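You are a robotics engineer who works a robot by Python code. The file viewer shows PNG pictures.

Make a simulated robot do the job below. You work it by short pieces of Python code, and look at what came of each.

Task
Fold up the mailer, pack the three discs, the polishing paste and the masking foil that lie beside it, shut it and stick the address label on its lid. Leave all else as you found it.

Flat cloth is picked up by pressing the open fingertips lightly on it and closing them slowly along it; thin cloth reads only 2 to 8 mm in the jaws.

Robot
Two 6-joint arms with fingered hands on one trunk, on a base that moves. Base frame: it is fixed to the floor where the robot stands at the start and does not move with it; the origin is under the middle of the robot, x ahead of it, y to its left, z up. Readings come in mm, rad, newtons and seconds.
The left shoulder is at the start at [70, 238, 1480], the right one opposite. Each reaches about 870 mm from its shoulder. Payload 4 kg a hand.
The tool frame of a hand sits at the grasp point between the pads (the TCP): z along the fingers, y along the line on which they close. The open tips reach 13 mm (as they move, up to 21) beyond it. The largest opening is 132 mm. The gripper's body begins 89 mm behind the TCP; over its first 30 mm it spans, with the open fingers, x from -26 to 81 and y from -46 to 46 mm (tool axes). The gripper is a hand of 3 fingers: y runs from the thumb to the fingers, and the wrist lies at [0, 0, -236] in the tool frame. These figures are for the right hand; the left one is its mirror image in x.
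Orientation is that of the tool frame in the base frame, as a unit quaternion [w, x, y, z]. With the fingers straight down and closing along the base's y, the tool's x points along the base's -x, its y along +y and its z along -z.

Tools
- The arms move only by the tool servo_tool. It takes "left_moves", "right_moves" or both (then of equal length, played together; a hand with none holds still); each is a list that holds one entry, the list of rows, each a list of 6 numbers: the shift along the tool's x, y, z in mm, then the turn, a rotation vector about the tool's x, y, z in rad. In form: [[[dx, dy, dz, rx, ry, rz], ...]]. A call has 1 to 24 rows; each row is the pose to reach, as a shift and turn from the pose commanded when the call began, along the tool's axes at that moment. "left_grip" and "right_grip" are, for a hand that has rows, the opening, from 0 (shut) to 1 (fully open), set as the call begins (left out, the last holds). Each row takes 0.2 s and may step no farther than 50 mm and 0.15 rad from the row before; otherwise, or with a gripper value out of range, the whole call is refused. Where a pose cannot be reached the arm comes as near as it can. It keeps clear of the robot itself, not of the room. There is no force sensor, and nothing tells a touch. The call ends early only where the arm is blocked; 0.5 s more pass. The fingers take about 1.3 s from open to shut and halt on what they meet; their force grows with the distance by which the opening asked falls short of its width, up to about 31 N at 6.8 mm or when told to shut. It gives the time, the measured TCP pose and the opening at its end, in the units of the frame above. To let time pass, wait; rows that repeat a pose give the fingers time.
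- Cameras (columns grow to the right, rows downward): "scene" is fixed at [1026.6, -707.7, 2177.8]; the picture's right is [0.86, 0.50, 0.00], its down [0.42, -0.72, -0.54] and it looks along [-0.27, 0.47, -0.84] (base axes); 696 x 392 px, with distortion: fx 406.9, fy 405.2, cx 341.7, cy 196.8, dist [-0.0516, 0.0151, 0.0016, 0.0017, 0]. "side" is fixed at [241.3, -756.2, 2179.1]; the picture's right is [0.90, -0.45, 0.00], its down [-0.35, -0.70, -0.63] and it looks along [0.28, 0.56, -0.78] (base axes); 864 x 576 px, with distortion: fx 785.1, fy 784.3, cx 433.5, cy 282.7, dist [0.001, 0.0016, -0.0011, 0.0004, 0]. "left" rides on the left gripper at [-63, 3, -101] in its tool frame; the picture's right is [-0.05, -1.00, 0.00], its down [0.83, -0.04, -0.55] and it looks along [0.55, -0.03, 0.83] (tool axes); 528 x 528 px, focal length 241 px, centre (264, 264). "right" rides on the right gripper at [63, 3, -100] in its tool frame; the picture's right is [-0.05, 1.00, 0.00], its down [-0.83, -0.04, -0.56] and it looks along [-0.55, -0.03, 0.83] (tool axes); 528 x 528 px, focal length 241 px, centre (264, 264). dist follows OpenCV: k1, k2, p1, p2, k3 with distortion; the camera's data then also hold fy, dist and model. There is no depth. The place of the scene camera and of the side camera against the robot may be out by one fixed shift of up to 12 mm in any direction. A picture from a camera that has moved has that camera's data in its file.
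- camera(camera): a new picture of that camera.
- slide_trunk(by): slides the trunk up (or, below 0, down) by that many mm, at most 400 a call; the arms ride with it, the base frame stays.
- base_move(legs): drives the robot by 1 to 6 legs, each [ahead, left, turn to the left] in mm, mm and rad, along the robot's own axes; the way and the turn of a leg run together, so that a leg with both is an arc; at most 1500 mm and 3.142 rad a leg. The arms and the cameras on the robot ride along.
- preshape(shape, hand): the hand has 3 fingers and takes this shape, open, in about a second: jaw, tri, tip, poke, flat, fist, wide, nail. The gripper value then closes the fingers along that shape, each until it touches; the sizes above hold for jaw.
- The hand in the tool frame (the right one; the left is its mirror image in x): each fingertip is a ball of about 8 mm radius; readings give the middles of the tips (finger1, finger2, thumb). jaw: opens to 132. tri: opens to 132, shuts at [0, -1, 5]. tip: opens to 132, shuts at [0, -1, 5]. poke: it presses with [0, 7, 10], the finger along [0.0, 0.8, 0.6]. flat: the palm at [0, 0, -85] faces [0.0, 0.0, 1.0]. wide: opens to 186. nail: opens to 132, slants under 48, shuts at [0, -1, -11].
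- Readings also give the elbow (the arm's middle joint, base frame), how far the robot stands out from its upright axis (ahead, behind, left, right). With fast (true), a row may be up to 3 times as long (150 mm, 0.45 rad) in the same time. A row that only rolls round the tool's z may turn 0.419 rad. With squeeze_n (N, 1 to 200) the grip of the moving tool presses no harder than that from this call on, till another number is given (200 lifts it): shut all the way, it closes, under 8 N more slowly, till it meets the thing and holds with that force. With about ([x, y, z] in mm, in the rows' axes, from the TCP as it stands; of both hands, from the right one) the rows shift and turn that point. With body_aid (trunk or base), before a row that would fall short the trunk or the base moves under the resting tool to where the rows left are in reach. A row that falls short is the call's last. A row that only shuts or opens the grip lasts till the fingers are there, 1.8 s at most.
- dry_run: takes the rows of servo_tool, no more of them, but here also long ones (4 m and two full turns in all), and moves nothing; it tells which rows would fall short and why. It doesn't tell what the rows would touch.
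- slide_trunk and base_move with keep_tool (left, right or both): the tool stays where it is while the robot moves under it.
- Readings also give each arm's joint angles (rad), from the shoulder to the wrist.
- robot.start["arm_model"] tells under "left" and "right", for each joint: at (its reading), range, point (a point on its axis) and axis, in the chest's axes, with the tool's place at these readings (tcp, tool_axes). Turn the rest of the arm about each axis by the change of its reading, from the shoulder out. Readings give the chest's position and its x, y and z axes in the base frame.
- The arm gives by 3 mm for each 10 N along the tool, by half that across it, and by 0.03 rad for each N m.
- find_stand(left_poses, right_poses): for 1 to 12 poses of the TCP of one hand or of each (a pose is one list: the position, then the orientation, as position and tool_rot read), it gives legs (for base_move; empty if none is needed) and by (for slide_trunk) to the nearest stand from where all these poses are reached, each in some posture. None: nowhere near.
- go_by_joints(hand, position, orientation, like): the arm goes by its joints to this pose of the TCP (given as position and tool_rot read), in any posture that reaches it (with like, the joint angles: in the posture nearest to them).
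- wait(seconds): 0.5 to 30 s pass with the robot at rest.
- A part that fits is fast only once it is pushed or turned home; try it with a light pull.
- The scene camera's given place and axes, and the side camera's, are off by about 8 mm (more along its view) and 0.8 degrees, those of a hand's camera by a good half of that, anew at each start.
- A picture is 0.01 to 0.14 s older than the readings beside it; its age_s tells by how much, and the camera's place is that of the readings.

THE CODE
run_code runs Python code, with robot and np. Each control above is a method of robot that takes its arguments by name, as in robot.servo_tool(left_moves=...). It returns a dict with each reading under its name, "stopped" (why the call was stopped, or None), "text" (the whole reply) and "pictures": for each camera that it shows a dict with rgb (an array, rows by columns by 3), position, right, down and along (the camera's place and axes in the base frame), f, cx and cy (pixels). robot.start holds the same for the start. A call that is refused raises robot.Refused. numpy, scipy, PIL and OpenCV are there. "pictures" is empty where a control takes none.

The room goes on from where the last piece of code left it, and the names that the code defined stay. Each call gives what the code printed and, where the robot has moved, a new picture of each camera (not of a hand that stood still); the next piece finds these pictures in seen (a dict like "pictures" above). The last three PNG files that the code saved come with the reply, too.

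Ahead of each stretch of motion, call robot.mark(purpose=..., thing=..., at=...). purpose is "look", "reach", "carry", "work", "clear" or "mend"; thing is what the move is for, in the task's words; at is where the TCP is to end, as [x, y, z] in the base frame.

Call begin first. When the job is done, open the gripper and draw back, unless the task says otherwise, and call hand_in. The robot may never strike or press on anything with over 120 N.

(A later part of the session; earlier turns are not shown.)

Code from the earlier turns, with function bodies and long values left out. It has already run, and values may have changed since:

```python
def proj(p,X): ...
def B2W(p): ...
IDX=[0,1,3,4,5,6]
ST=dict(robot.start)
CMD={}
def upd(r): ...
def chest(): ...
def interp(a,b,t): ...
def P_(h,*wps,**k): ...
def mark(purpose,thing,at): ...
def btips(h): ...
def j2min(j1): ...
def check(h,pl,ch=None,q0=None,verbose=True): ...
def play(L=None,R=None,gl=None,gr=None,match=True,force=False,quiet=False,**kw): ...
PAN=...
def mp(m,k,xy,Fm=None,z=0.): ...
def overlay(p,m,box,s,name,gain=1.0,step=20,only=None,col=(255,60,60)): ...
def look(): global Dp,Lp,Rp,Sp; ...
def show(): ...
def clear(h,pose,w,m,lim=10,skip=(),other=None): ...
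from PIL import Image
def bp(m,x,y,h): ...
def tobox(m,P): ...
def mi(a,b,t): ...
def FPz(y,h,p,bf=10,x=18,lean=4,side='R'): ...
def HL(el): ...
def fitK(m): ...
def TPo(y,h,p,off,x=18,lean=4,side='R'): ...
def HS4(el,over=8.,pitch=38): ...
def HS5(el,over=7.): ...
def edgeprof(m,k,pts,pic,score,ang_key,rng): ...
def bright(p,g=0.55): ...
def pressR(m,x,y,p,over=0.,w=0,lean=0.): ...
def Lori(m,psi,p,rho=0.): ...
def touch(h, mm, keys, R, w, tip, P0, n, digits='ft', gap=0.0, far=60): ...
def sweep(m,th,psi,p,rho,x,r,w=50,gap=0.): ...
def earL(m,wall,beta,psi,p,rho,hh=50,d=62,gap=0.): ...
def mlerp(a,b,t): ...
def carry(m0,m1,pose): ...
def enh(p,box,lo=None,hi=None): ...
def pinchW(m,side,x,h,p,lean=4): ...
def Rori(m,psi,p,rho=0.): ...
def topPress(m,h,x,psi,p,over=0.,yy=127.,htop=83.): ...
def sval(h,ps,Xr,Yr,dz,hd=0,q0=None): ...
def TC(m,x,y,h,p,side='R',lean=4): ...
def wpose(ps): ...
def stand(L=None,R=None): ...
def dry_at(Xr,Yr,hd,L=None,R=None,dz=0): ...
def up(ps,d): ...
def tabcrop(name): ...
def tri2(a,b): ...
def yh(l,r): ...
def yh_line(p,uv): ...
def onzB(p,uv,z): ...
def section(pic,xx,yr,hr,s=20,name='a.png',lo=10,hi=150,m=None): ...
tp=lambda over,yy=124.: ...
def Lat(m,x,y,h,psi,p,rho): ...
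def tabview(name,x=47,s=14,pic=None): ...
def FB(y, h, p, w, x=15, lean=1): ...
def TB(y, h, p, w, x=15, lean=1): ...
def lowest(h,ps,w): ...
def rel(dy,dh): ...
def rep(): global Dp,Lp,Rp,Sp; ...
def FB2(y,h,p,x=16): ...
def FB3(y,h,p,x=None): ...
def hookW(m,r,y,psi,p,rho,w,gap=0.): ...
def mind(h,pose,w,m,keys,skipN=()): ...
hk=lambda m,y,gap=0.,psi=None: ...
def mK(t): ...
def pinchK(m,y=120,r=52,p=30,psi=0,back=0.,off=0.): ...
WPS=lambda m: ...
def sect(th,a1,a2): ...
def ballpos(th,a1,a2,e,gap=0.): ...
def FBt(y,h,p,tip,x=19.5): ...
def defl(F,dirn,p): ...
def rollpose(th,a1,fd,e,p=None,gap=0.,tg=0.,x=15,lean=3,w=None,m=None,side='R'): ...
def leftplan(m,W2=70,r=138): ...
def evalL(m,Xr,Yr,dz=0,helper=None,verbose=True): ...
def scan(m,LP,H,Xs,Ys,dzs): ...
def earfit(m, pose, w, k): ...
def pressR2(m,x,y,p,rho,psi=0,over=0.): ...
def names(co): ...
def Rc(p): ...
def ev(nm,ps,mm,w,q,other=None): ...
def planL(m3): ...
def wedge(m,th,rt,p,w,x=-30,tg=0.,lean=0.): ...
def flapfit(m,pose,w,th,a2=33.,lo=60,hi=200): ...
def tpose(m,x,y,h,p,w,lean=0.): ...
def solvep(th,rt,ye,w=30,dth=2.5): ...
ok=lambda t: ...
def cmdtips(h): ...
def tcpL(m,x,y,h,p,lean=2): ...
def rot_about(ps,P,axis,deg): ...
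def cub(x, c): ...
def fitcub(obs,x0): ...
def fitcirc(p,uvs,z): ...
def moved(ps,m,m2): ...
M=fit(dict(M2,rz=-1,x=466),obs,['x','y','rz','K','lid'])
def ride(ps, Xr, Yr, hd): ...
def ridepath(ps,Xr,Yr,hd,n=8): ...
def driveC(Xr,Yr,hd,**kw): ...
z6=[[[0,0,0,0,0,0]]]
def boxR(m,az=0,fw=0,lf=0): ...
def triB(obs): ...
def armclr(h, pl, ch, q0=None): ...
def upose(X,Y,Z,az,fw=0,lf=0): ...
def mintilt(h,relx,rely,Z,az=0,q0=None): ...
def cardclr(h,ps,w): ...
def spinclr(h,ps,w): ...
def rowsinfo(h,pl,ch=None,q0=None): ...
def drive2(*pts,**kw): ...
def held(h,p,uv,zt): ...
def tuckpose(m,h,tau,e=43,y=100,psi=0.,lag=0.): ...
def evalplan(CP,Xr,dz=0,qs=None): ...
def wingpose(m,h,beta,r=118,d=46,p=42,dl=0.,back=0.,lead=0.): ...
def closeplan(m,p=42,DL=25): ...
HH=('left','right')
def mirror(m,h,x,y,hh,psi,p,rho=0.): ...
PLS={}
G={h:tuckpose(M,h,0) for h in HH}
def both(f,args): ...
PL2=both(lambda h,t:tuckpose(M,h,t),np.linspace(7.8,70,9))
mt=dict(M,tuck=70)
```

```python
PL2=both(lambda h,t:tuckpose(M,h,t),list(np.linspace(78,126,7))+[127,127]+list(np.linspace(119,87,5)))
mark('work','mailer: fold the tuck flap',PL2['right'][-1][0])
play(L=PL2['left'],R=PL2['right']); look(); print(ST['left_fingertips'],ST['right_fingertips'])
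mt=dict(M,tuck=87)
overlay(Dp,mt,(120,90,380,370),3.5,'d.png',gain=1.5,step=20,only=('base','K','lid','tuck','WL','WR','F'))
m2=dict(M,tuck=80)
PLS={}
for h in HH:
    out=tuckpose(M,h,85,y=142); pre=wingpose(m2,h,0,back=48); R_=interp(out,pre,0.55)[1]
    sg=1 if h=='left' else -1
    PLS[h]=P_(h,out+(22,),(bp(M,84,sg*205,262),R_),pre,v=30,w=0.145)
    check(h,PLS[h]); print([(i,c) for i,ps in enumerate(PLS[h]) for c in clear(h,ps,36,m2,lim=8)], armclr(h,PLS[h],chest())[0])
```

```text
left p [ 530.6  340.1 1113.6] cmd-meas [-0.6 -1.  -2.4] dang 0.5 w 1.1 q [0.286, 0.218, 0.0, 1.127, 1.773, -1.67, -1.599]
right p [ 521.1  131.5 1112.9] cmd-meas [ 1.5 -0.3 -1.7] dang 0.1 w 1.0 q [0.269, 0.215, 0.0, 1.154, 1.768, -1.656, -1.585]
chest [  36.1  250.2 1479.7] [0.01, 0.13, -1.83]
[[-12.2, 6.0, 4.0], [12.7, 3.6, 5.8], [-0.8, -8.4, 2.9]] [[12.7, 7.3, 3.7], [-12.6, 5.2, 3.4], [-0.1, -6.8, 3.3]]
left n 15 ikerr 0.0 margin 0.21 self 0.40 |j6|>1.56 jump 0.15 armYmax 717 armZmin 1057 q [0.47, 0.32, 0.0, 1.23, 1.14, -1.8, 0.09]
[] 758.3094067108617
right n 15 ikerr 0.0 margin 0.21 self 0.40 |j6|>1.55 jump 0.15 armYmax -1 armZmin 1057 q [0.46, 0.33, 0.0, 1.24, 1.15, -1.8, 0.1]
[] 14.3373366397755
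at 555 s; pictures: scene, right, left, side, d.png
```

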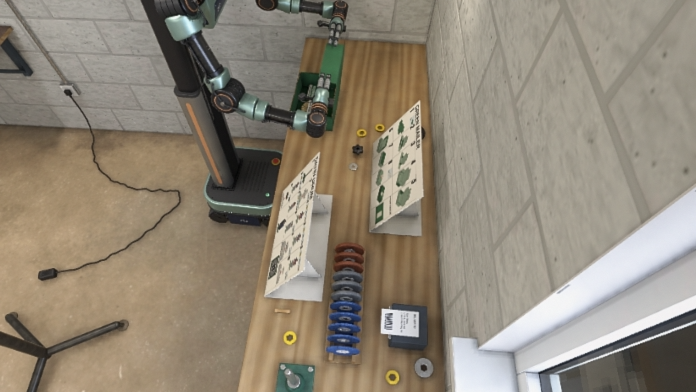

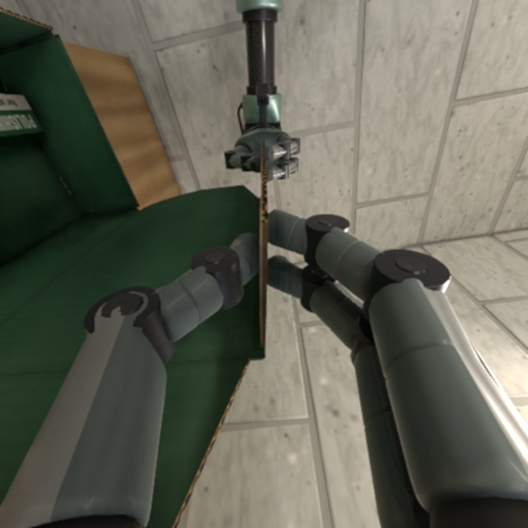

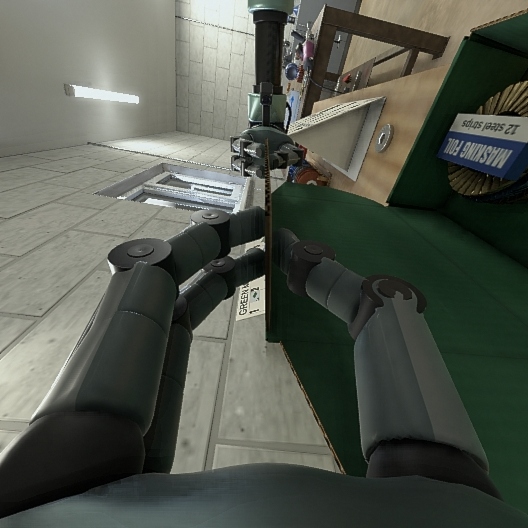

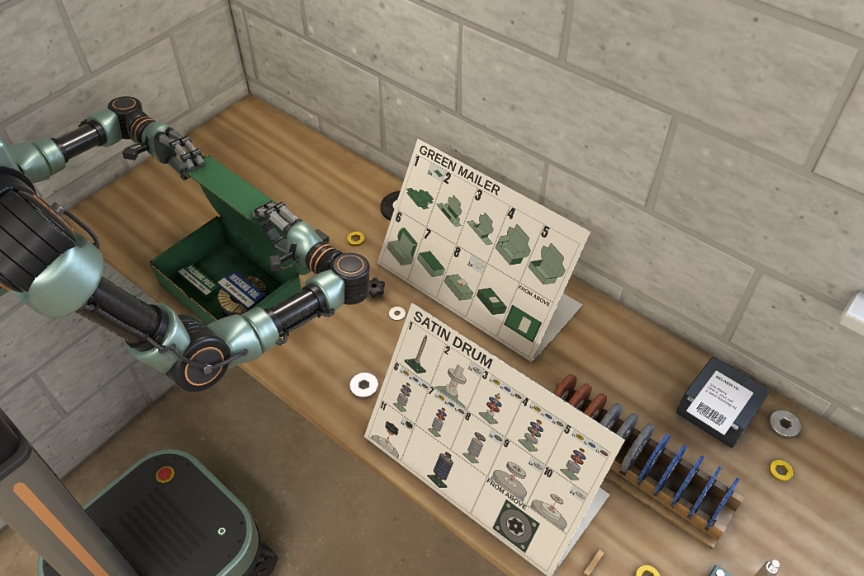

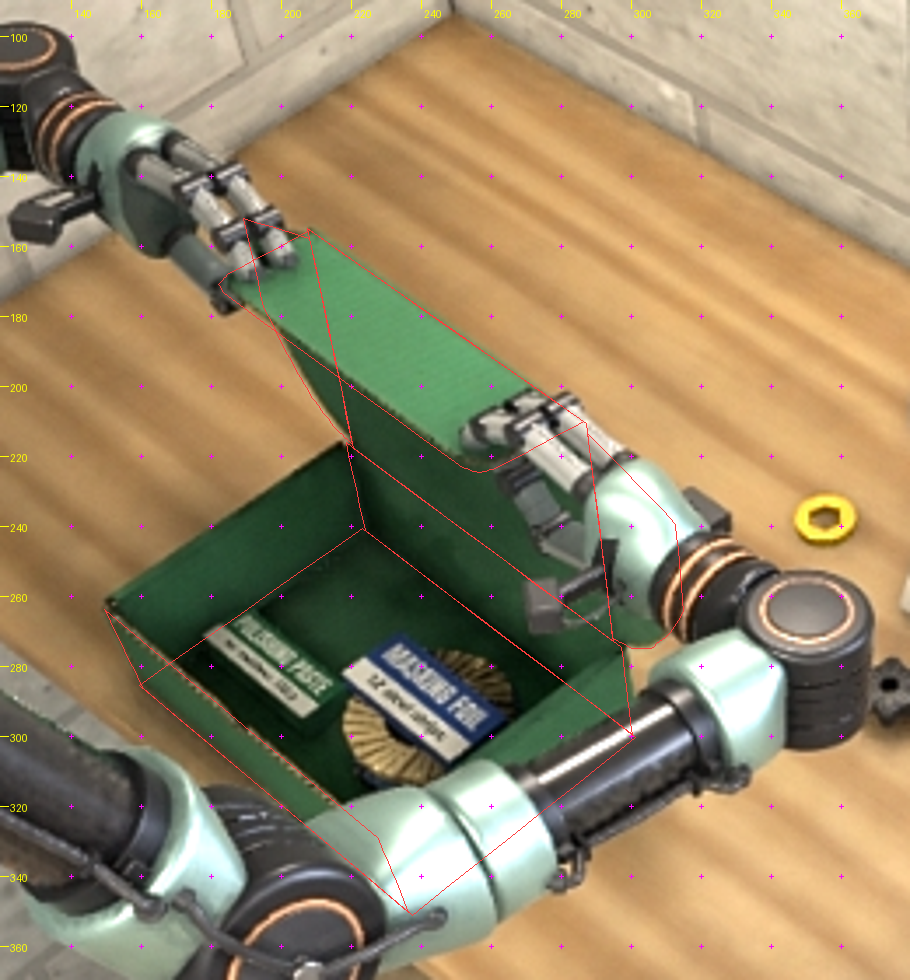

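```python
look(); show()
print(PAN)
for h in HH: print(h, len(PLS[h]), CMD[h][0].round(1))
Image.fromarray(Dp['rgb']).save('/tmp/a.png')
Image.fromarray(np.hstack([Lp['rgb'],Rp['rgb']])).save('/tmp/b.png')
Image.fromarray(Sp['rgb']).resize((1392,784)).save('/tmp/c.png')
```

```text
left p [ 530.6  340.1 1113.6] cmd-meas [-0.6 -1.  -2.4] dang 0.5 w 1.1 q [0.286, 0.218, 0.0, 1.127, 1.773, -1.67, -1.599]
right p [ 521.1  131.5 1112.9] cmd-meas [ 1.5 -0.3 -1.7] dang 0.1 w 1.0 q [0.269, 0.215, 0.0, 1.154, 1.768, -1.656, -1.585]
chest [  36.1  250.2 1479.7] [0.01, 0.13, -1.83]
{'base': (None, None, None, [(-88.5, -132.5), (88.5, -132.5), (88.5, 132.5), (-88.5, 132.5)]), 'F': ('base', (-88.5, 0, 0), (0, 1, 0), [(-88.5, -129.3), (-165.5, -129.3), (-165.5, 129.3), (-88.5, 129.3)]), 'K': ('base', (88.5, 0, 0), (0, -1, 0), [(88.5, -129.3), (167, -129.3), (167, 129.3), (88.5, 129.3)]), 'lid': ('K', (167, 0, 0), (0, -1, 0), [(167, -122), (342, -122), (342, 122), (167, 122)]), 'tuck': ('lid', (342, 0, 0), (0, -1, 0), [(342, -119.5), (402, -117), (411, -113), (414, -104), (414, 104), (411, 113), (402, 117), (342, 119.5)]), 'eFL': ('F', (0, 129.3, 0), (1, 0, 0), [(-91.5, 129.3), (-91.5, 211), (-95, 214), (-149, 214), (-160, 191), (-164, 129.3)]), 'eKL': ('K', (0, 129.3, 0), (1, 0, 0), [(91.5, 129.3), (91.5, 211), (95, 214), (149, 214), (161, 191), (165, 129.3)]), 'SL': ('base', (0, 132.5, 0), (1, 0, 0), [(-89.5, 132.5), (-89.5, 210.5), (89.5, 210.5), (89.5, 132.5)]), 'spL': ('SL', (0, 210.5, 0), (1, 0, 0), [(-85, 210.5), (-85, 217.5), (85, 217.5), (85, 210.5)]), 'IL': ('spL', (0, 217.5, 0), (1, 0, 0), [(-85, 217.5), (-83, 293.5), (-61, 293.5), (-60, 297), (-35, 297), (-34, 293.5), (34, 293.5), (35, 297), (60, 297), (61, 293.5), (83, 293.5), (85, 217.5)]), 'WL': ('lid', (0, 122, 0), (1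, 0, 0), [(170, 122), (174, 139), (188, 158), (215, 177), (243, 191), (312, 191), (335, 122)]), 'eFR': ('F', (0, -129.3, 0), (-1, 0, 0), [(-91.5, -129.3), (-91.5, -211), (-95, -214), (-149, -214), (-160, -191), (-164, -129.3)]), 'eKR': ('K', (0, -129.3, 0), (-1, 0, 0), [(91.5, -129.3), (91.5, -211), (95, -214), (149, -214), (161, -191), (165, -129.3)]), 'SR': ('base', (0, -132.5, 0), (-1, 0, 0), [(-89.5, -132.5), (-89.5, -210.5), (89.5, -210.5), (89.5, -132.5)]), 'spR': ('SR', (0, -210.5, 0), (-1, 0, 0), [(-85, -210.5), (-85, -217.5), (85, -217.5), (85, -210.5)]), 'IR': ('spR', (0, -217.5, 0), (-1, 0, 0), [(-85, -217.5), (-83, -293.5), (-61, -293.5), (-60, -297), (-35, -297), (-34, -293.5), (34, -293.5), (35, -297), (60, -297), (61, -293.5), (83, -293.5), (85, -217.5)]), 'WR': ('lid', (0, -122, 0), (-1, 0, 0), [(170, -122), (174, -139), (188, -158), (215, -177), (243, -191), (312, -191), (335, -122)])}
left 15 [ 530.   339.1 1111.2]
right 15 [ 522.7  131.2 1111.2]
at 555 s; pictures: a.png, b.png, c.png
```

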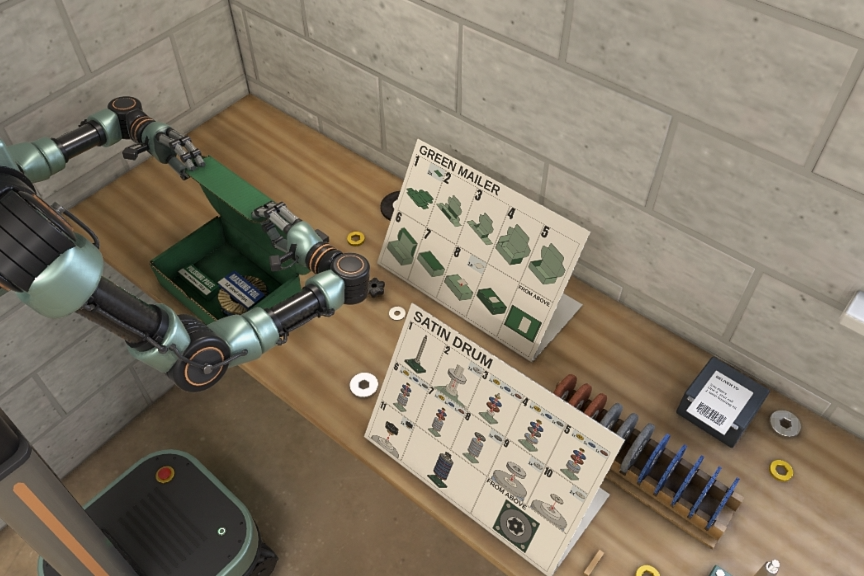

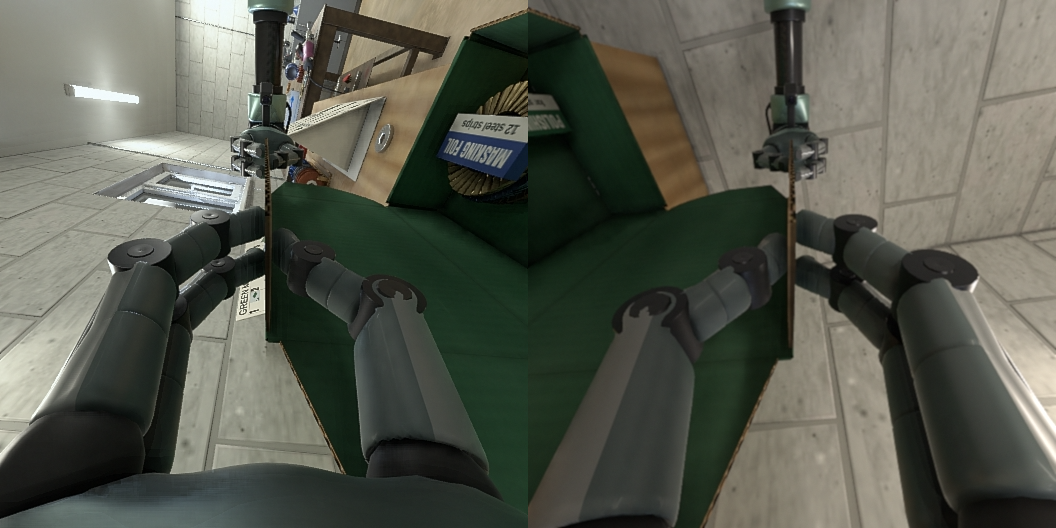

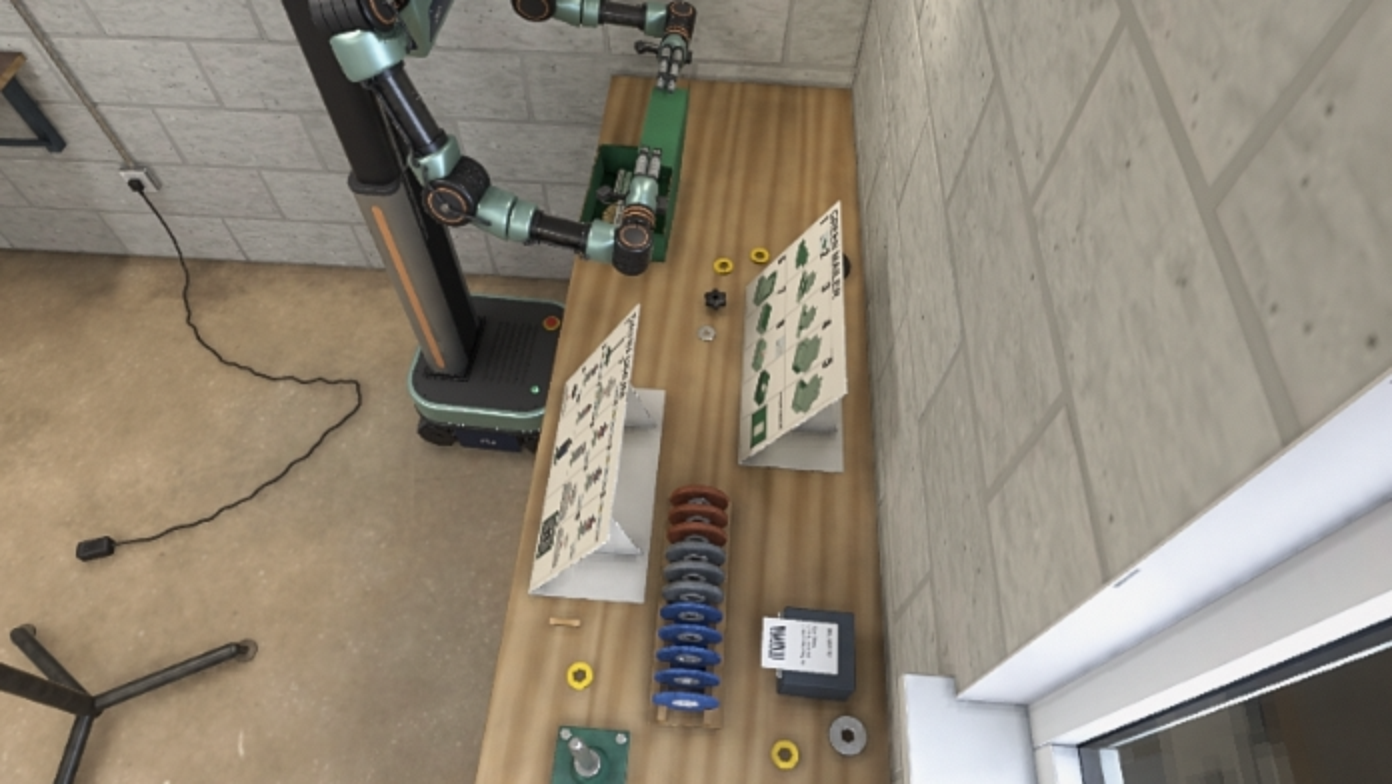

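```python
m2=dict(M,tuck=80)
for h in HH:
    check(h,PLS[h])
    for i,ps in enumerate(PLS[h]):
        print(h,i,tobox(M,ps[0]).round(0),ps[1][:,2].round(2),clear(h,ps,36,m2,lim=8), ('%.0f'%armclr(h,PLS[h][:i+1],chest())[0] if h=='right' else ''))
```

```text
left n 15 ikerr 0.0 margin 0.21 self 0.40 |j6|>1.56 jump 0.15 armYmax 717 armZmin 1057 q [0.47, 0.32, 0.0, 1.23, 1.14, -1.8, 0.09]
left 0 [ 65. 125. 259.] [-0. -1. -0.] [] 
left 1 [ 65. 146. 260.] [-0. -1. -0.] [] 
left 2 [ 67. 154. 260.] [ 0.  -1.  -0.1] [] 
left 3 [ 70. 163. 260.] [ 0.  -1.  -0.1] [] 
left 4 [ 73. 171. 261.] [ 0.1 -1.  -0.2] [] 
left 5 [ 76. 180. 261.] [ 0.1 -1.  -0.2] [] 
left 6 [ 78. 188. 261.] [ 0.1 -1.  -0.3] [] 
left 7 [ 81. 197. 262.] [ 0.1 -0.9 -0.3] [] 
left 8 [ 84. 205. 262.] [ 0.1 -0.9 -0.4] [] 
left 9 [ 88. 205. 257.] [ 0.1 -0.9 -0.5] [] 
left 10 [ 91. 206. 252.] [ 0.1 -0.9 -0.5] [] 
left 11 [ 95. 206. 246.] [ 0.  -0.8 -0.6] [] 
left 12 [ 98. 206. 241.] [-0.  -0.8 -0.6] [] 
left 13 [102. 206. 236.] [-0.  -0.8 -0.6] [] 
left 14 [105. 207. 231.] [-0.1 -0.7 -0.7] [] 
right n 15 ikerr 0.0 margin 0.21 self 0.40 |j6|>1.55 jump 0.15 armYmax -1 armZmin 1057 q [0.46, 0.33, 0.0, 1.24, 1.15, -1.8, 0.1]
right 0 [  65. -125.  259.] [0. 1. 0.] [] 39
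right 1 [  65. -146.  260.] [0. 1. 0.] [] 19
right 2 [  67. -154.  260.] [ 0.1  1.  -0.1] [] 15
right 3 [  70. -163.  260.] [ 0.1  1.  -0.1] [] 14
right 4 [  73. -171.  261.] [ 0.1  1.  -0.2] [] 14
right 5 [  76. -180.  261.] [ 0.1  1.  -0.2] [] 14
right 6 [  78. -188.  261.] [ 0.1  0.9 -0.3] [] 14
right 7 [  81. -197.  262.] [ 0.1  0.9 -0.3] [] 14
right 8 [  84. -205.  262.] [ 0.1  0.9 -0.4] [] 14
right 9 [  88. -205.  257.] [ 0.1  0.9 -0.5] [] 14
right 10 [  91. -206.  252.] [ 0.1  0.9 -0.5] [] 14
right 11 [  95. -206.  246.] [ 0.1  0.8 -0.6] [] 14
right 12 [  98. -206.  241.] [ 0.1  0.8 -0.6] [] 14
right 13 [ 102. -206.  236.] [ 0.   0.8 -0.6] [] 14
right 14 [ 105. -207.  231.] [-0.   0.7 -0.7] [] 14
at 555 s; pictures: none, as the robot has not moved
```

```python
mark('reach','mailer (lid wings)',PLS['left'][-1][0])
play(L=[CMD['left']]+PLS['left'],R=[CMD['right']]+PLS['right'],gl=0.27,gr=0.27)
look()
m2=dict(M,tuck=80)
overlay(Lp,m2,(0,0,528,528),2,'/tmp/a.png',gain=1.3,step=50,only=['lid','tuck','WL','WR','K'])
overlay(Rp,m2,(0,0,528,528),2,'/tmp/b.png',gain=1.3,step=50,only=['lid','tuck','WL','WR','K'])
overlay(Dp,m2,(120,110,360,340),4,'/tmp/c.png',gain=1.3,only=['lid','tuck','WL','WR','K','F'])
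```

```text
left p [ 574.5  441.1 1083.1] cmd-meas [ 0.1 -0.8  0.5] dang 0.3 w 36.8 q [0.456, 0.337, 0.0, 1.258, 1.159, -1.799, 0.105]
right p [ 560.8   27.4 1086.2] cmd-meas [-0.8 -0.1 -2.6] dang 0.3 w 35.8 q [0.447, 0.332, 0.0, 1.285, 1.155, -1.805, 0.122]
chest [  38.6  251.1 1479.5] [0.01, 0.2, -1.83]
at 560 s; pictures: scene, right, left, side, a.png, b.png, c.png
```

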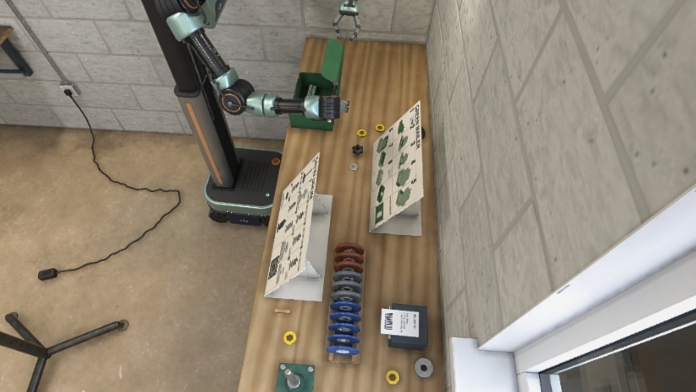

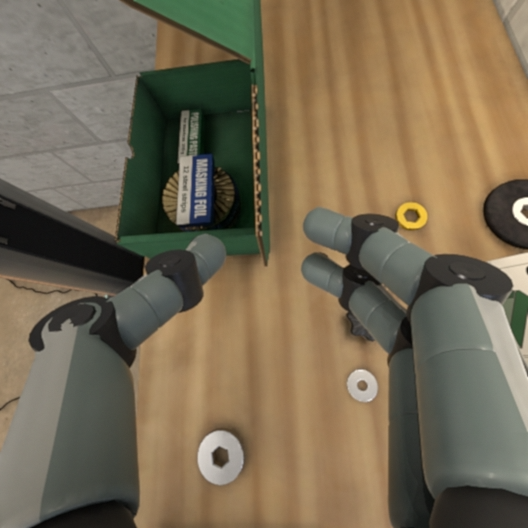

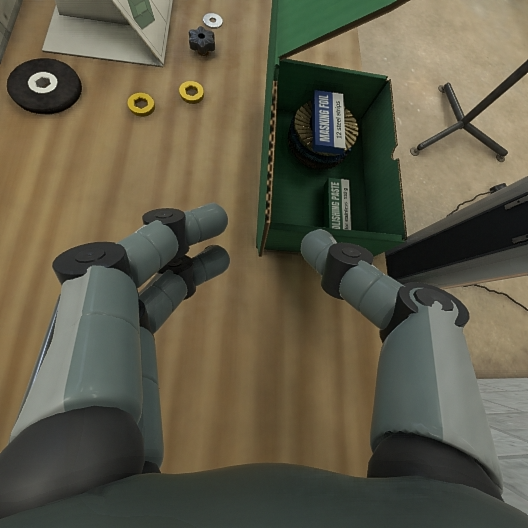

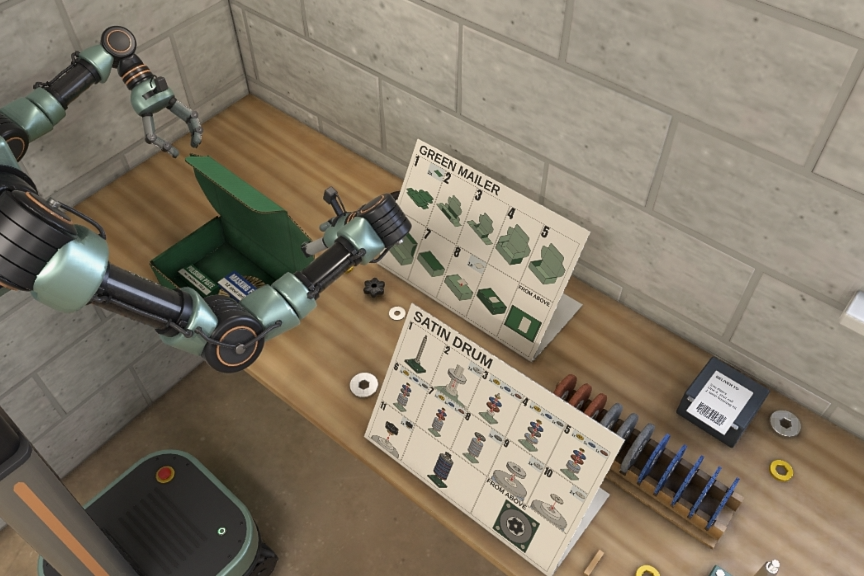

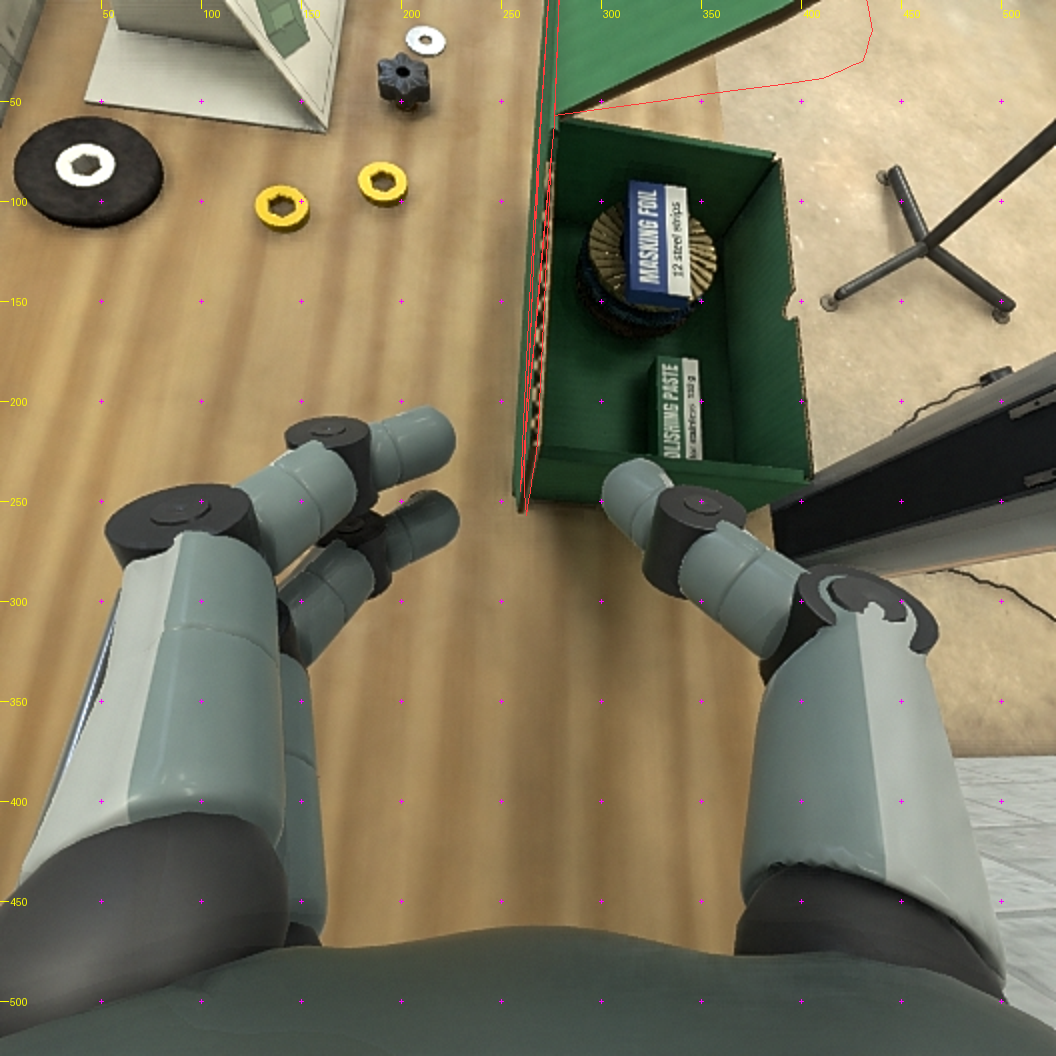

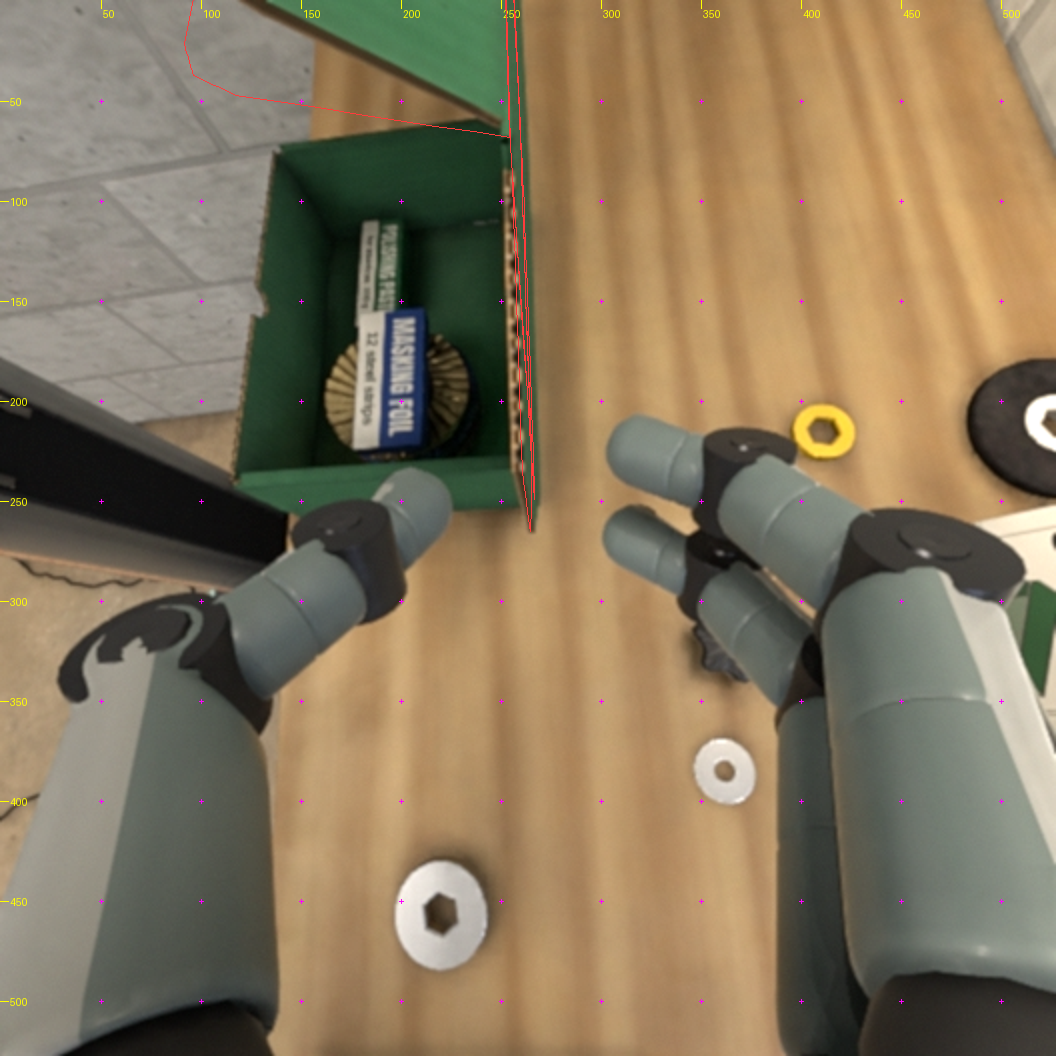

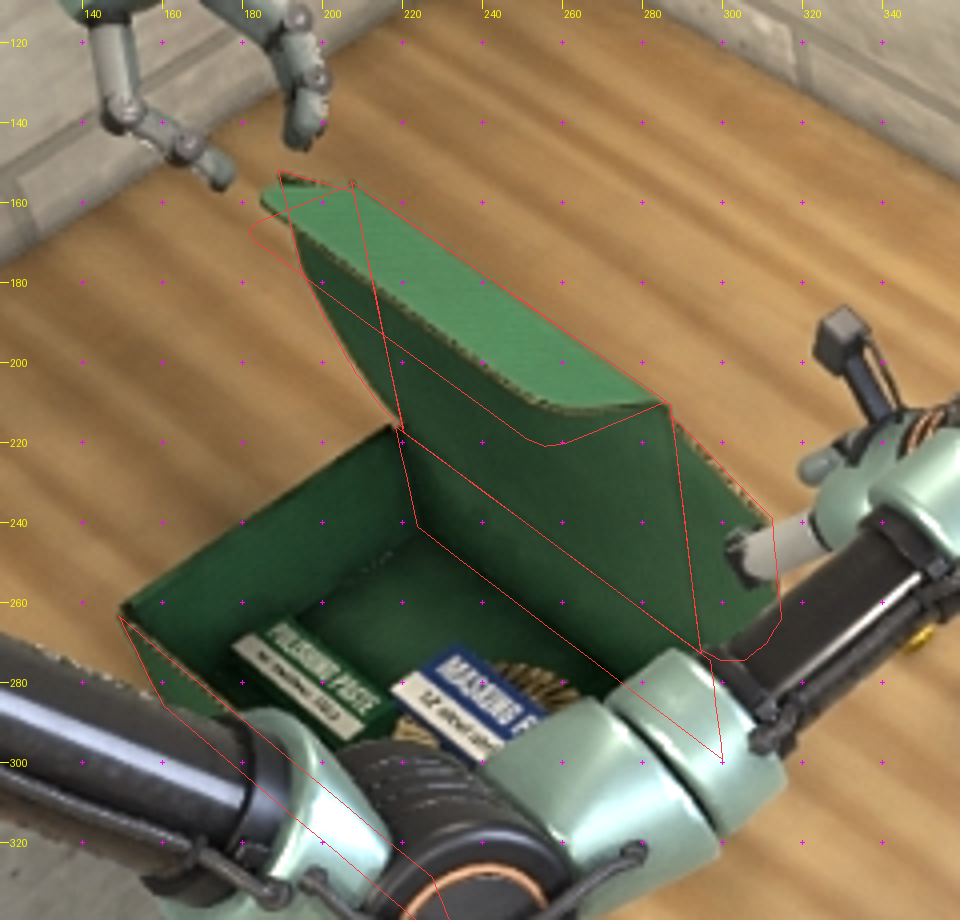

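```python
for t in (55,60,65,70,75,80):
    mm=dict(M,tuck=t)
    print(t,[proj(Dp,B2W(np.array([mp(mm,'tuck',q)])))[0].round(1).tolist() for q in ((414,104),(414,-104),(402,117))], proj(Lp,B2W(np.array([mp(mm,'tuck',(380,118))])))[0].round(1), proj(Rp,B2W(np.array([mp(mm,'tuck',(380,-118))])))[0].round(1))
overlay(Dp,dict(M,tuck=62),(160,130,330,290),6,'/tmp/a.png',gain=1.3,only=['lid','tuck','WL','WR'])
overlay(Sp,dict(M,tuck=62),(280,20,370,140),8,'/tmp/b.png',gain=1.3,only=['lid','tuck','WL','WR','K','F'])
overlay(Lp,dict(M,tuck=62),(230,0,430,280),3,'/tmp/c.png',gain=1.3,only=['lid','tuck','WL','WR','K','F'])
```

```text
55 [[185.4, 155.5], [254.5, 204.8], [186.1, 153.2]] [360.2   1.8] [170.  12.]
60 [[184.4, 158.4], [253.4, 207.8], [185.3, 155.6]] [361.6  11.1] [168.5  21.1]
65 [[183.8, 161.3], [252.6, 210.8], [184.7, 158.0]] [362.1  20.2] [167.8  30.1]
70 [[183.3, 164.2], [252.0, 213.7], [184.4, 160.3]] [361.9  29.1] [167.9  38.8]
75 [[183.1, 167.0], [251.6, 216.6], [184.2, 162.7]] [360.9  37.7] [168.6  47.3]
80 [[183.1, 169.7], [251.4, 219.4], [184.2, 164.9]] [359.4  46. ] [170.1  55.4]
at 560 s; pictures: a.png, b.png, c.png
```

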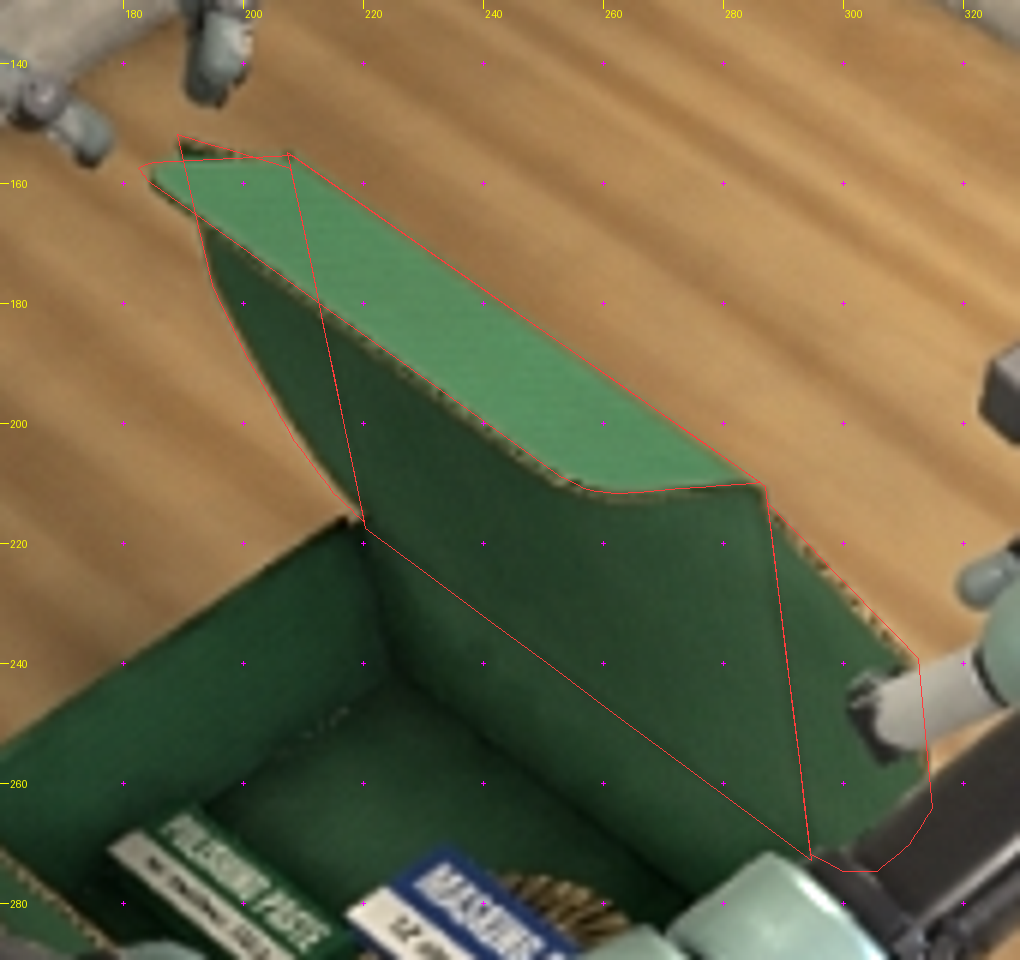

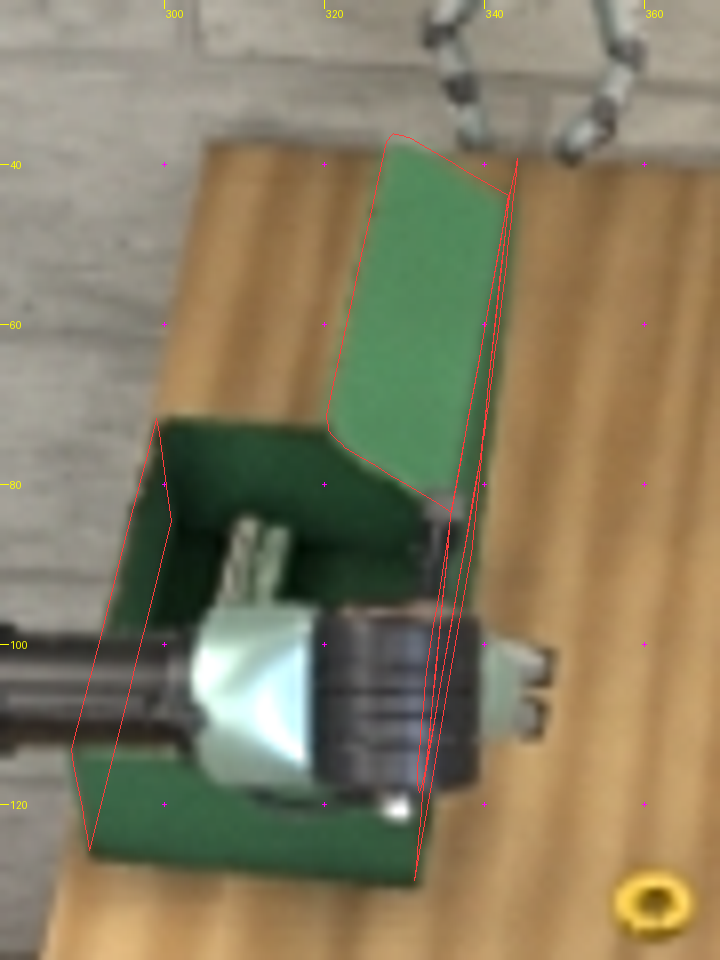

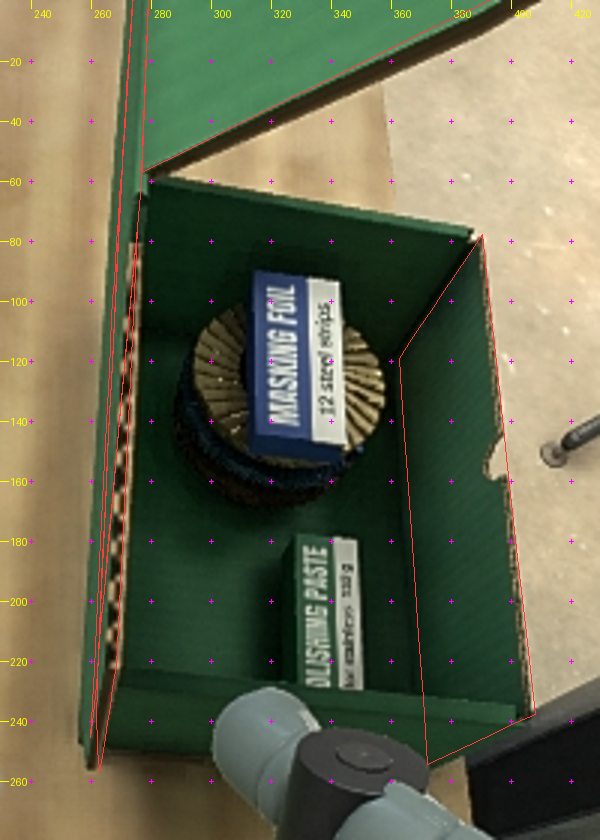

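```python
M['tuck']=64.
def wseq(m,B=97,DL=27,L1=50,r=118,d=46,p=42):
    seq=[]
    bs=np.r_[np.arange(6,B,6),B]
    for b in bs:
        dl=np.interp(b,[0,30,50,70,95,110],[0,0,3,12,DL,DL+9])
        seq.append((dict(m,WL=b,WR=b),dl))
    for l in np.r_[np.arange(3,L1,3),L1]:
        b=np.interp(l,[0,35,45],[B,B,94])
        dl=np.interp(b,[0,30,50,70,95,110],[0,0,3,12,DL,DL+9])
        seq.append((dict(m,WL=b,WR=b,lid=l+4*min(1,l/30)),dl))
    return seq
SEQ=wseq(M)
q={h:None for h in HH}
for h in HH: q[h]=check(h,P_(h,wingpose(M,h,0)),verbose=True)[2]
for mm,dl in SEQ:
    t='b%3.0f l%3.0f dl%2.0f '%(mm['WL'],mm['lid'],dl)
    pp={h:wingpose(mm,h,mm['WL'],dl=dl) for h in HH}
    for h in HH:
        q0=q[h]; e,ym,q[h]=check(h,[pp[h]],q0=q0,verbose=False)
        if h=='left': t+='e%.0f Y%.0f s%.2f dq%.2f q%s'%(e,ym,q[h][1]-j2min(q[h][0]),np.abs(q[h]-q0).max(),np.round(q[h][IDX],2).tolist())
        else: t+=' | e%.0f card %.0f'%(e,armclr(h,[pp[h]],chest(),q0=q[h])[0])
    print(t,tobox(M,pp['left'][0]).round(0),[c for c in clear('left',pp['left'],2,mm,lim=6) if 'tip' not in c and 'dist' not in c])
```

```text
left n 2 ikerr 0.0 margin 0.23 self 0.42 |j6|>1.74 jump 0.06 armYmax 660 armZmin 1145 q [0.44, 0.24, 0.0, 1.22, 1.06, -1.74, 0.07]
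right n 2 ikerr 0.0 margin 0.24 self 0.43 |j6|>1.74 jump 0.04 armYmax 2 armZmin 1145 q [0.43, 0.24, 0.0, 1.22, 1.07, -1.74, 0.07]
b  6 l -0 dl 0 e0 Y641 s0.42 dq0.13 q[0.35, 0.26, 1.34, 1.08, -1.68, 0.18] | e0 card 87 [ 98. 171. 199.] []
b 12 l -0 dl 0 e0 Y641 s0.42 dq0.12 q[0.27, 0.27, 1.46, 1.08, -1.6, 0.29] | e0 card 93 [ 93. 170. 199.] []
b 18 l -0 dl 0 e0 Y645 s0.43 dq0.11 q[0.2, 0.28, 1.56, 1.06, -1.53, 0.4] | e0 card 103 [ 88. 169. 200.] []
b 24 l -0 dl 0 e0 Y645 s0.43 dq0.11 q[0.13, 0.28, 1.66, 1.03, -1.46, 0.51] | e0 card 118 [ 83. 167. 200.] []
b 30 l -0 dl 0 e0 Y643 s0.42 dq0.11 q[0.06, 0.27, 1.75, 0.97, -1.39, 0.62] | e0 card 135 [ 79. 164. 200.] []
b 36 l -0 dl 1 e0 Y638 s0.40 dq0.10 q[0.01, 0.25, 1.82, 0.9, -1.34, 0.72] | e0 card 152 [ 74. 162. 201.] []
b 42 l -0 dl 2 e0 Y629 s0.37 dq0.09 q[-0.04, 0.22, 1.88, 0.83, -1.31, 0.81] | e0 card 169 [ 70. 158. 201.] []
b 48 l -0 dl 3 e0 Y616 s0.33 dq0.09 q[-0.08, 0.18, 1.94, 0.74, -1.28, 0.9] | e0 card 187 [ 67. 155. 201.] []
b 54 l -0 dl 5 e0 Y604 s0.29 dq0.08 q[-0.11, 0.14, 1.97, 0.67, -1.26, 0.97] | e0 card 200 [ 64. 151. 202.] []
b 60 l -0 dl 8 e0 Y593 s0.25 dq0.07 q[-0.14, 0.1, 2.0, 0.61, -1.25, 1.04] | e0 card 211 [ 61. 147. 202.] []
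b 66 l -0 dl10 e0 Y579 s0.21 dq0.06 q[-0.16, 0.06, 2.02, 0.55, -1.23, 1.1] | e0 card 223 [ 59. 143. 202.] []
b 72 l -0 dl13 e0 Y566 s0.17 dq0.06 q[-0.18, 0.02, 2.04, 0.5, -1.21, 1.16] | e0 card 233 [ 57. 138. 202.] []
b 78 l -0 dl17 e0 Y555 s0.13 dq0.05 q[-0.2, -0.02, 2.05, 0.47, -1.19, 1.21] | e0 card 240 [ 56. 133. 202.] []
b 84 l -0 dl20 e0 Y543 s0.10 dq0.05 q[-0.23, -0.05, 2.06, 0.44, -1.16, 1.26] | e0 card 249 [ 55. 128. 202.] []
b 90 l -0 dl24 e0 Y531 s0.05 dq0.04 q[-0.25, -0.1, 2.07, 0.41, -1.13, 1.3] | e0 card 257 [ 54. 124. 202.] []
b 96 l -0 dl28 e0 Y517 s0.01 dq0.04 q[-0.27, -0.14, 2.07, 0.38, -1.08, 1.33] | e0 card 265 [ 55. 119. 202.] []
b 97 l -0 dl28 e0 Y515 s0.00 dq0.01 q[-0.27, -0.15, 2.07, 0.38, -1.07, 1.34] | e0 card 267 [ 55. 118. 202.] []
b 97 l  3 dl28 e0 Y515 s0.00 dq0.10 q[-0.33, -0.15, 2.08, 0.42, -0.98, 1.27] | e0 card 274 [ 47. 118. 199.] []
b 97 l  7 dl28 e0 Y516 s0.00 dq0.10 q[-0.38, -0.15, 2.07, 0.48, -0.88, 1.19] | e0 card 281 [ 40. 118. 196.] []
b 97 l 10 dl28 e0 Y517 s0.01 dq0.10 q[-0.43, -0.14, 2.06, 0.55, -0.78, 1.1] | e0 card 288 [ 33. 118. 193.] []
b 97 l 14 dl28 e0 Y519 s0.01 dq0.11 q[-0.47, -0.14, 2.04, 0.64, -0.69, 0.98] | e0 card 296 [ 26. 118. 189.] []
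b 97 l 17 dl28 e0 Y521 s0.02 dq0.14 q[-0.51, -0.13, 2.01, 0.76, -0.6, 0.84] | e0 card 304 [ 20. 118. 185.] []
b 97 l 20 dl28 e0 Y523 s0.02 dq0.18 q[-0.53, -0.13, 1.98, 0.93, -0.53, 0.66] | e0 card 312 [ 14. 118. 180.] []
b 97 l 24 dl28 e0 Y526 s0.03 dq0.23 q[-0.55, -0.12, 1.93, 1.14, -0.47, 0.44] | e0 card 320 [  8. 118. 175.] []
b 97 l 27 dl28 e0 Y529 s0.04 dq0.27 q[-0.56, -0.11, 1.88, 1.39, -0.44, 0.17] | e0 card 328 [  2. 118. 170.] []
b 97 l 31 dl28 e0 Y531 s0.05 dq0.29 q[-0.57, -0.1, 1.82, 1.66, -0.44, -0.12] | e0 card 337 [ -3. 118. 164.] []
b 97 l 34 dl28 e0 Y533 s0.05 dq0.27 q[-0.56, -0.1, 1.75, 1.92, -0.47, -0.39] | e0 card 345 [ -8. 118. 158.] []
b 97 l 37 dl28 e0 Y535 s0.06 dq0.20 q[-0.55, -0.09, 1.69, 2.1, -0.52, -0.6] | e0 card 353 [-12. 118. 153.] []
b 97 l 40 dl28 e0 Y538 s0.07 dq0.16 q[-0.54, -0.08, 1.62, 2.25, -0.58, -0.76] | e0 card 360 [-16. 118. 147.] []
b 96 l 43 dl27 e0 Y540 s0.08 dq0.13 q[-0.52, -0.07, 1.55, 2.36, -0.65, -0.9] | e0 card 366 [-19. 119. 141.] []
b 95 l 46 dl27 e0 Y543 s0.08 dq0.11 q[-0.49, -0.07, 1.47, 2.44, -0.72, -1.01] | e0 card 372 [-23. 120. 135.] []
b 94 l 49 dl26 e0 Y545 s0.09 dq0.10 q[-0.46, -0.06, 1.39, 2.51, -0.8, -1.1] | e0 card 378 [-25. 120. 129.] []
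b 94 l 52 dl26 e0 Y546 s0.10 dq0.10 q[-0.43, -0.05, 1.29, 2.57, -0.9, -1.19] | e0 card 385 [-28. 120. 123.] []
b 94 l 54 dl26 e0 Y546 s0.10 dq0.07 q[-0.4, -0.05, 1.22, 2.6, -0.96, -1.23] | e0 card 390 [-29. 120. 119.] []
at 560 s; pictures: none, as the robot has not moved
```

```python
tg={h:wingpose(M,h,0) for h in HH}
mark('reach','mailer (lid wings)',tg['left'][0])
play(L=P_('left',tg['left'],v=25),R=P_('right',tg['right'],v=25),quiet=True)
r=upd(robot.servo_tool(left_moves=[[z6]],right_moves=[[z6]],left_grip=0.,right_grip=0.,squeeze_n=16))
show(); look()
overlay(Lp,M,(130,0,430,330),3,'/tmp/a.png',gain=1.3,step=50,only=['lid','WL','WR'])
overlay(Rp,M,(100,0,400,330),3,'/tmp/b.png',gain=1.3,step=50,only=['lid','WL','WR'])
for h in HH: print(h,[tobox(M,t).round(1) for t in btips(h)] if callable(btips) else None)
```

```text
Traceback (most recent call last):
  File "code340", line 4, in <module>
    r=upd(robot.servo_tool(left_moves=[[z6]],right_moves=[[z6]],left_grip=0.,right_grip=0.,squeeze_n=16))
          ~~~~~~~~~~~~~~~~^^^^^^^^^^^^^^^^^^^^^^^^^^^^^^^^^^^^^^^^^^^^^^^^^^^^^^^^^^^^^^^^^^^^^^^^^^^^^^
Refused: a row must be a list of 6 entries
at 561 s; pictures: scene, right, left, side
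```

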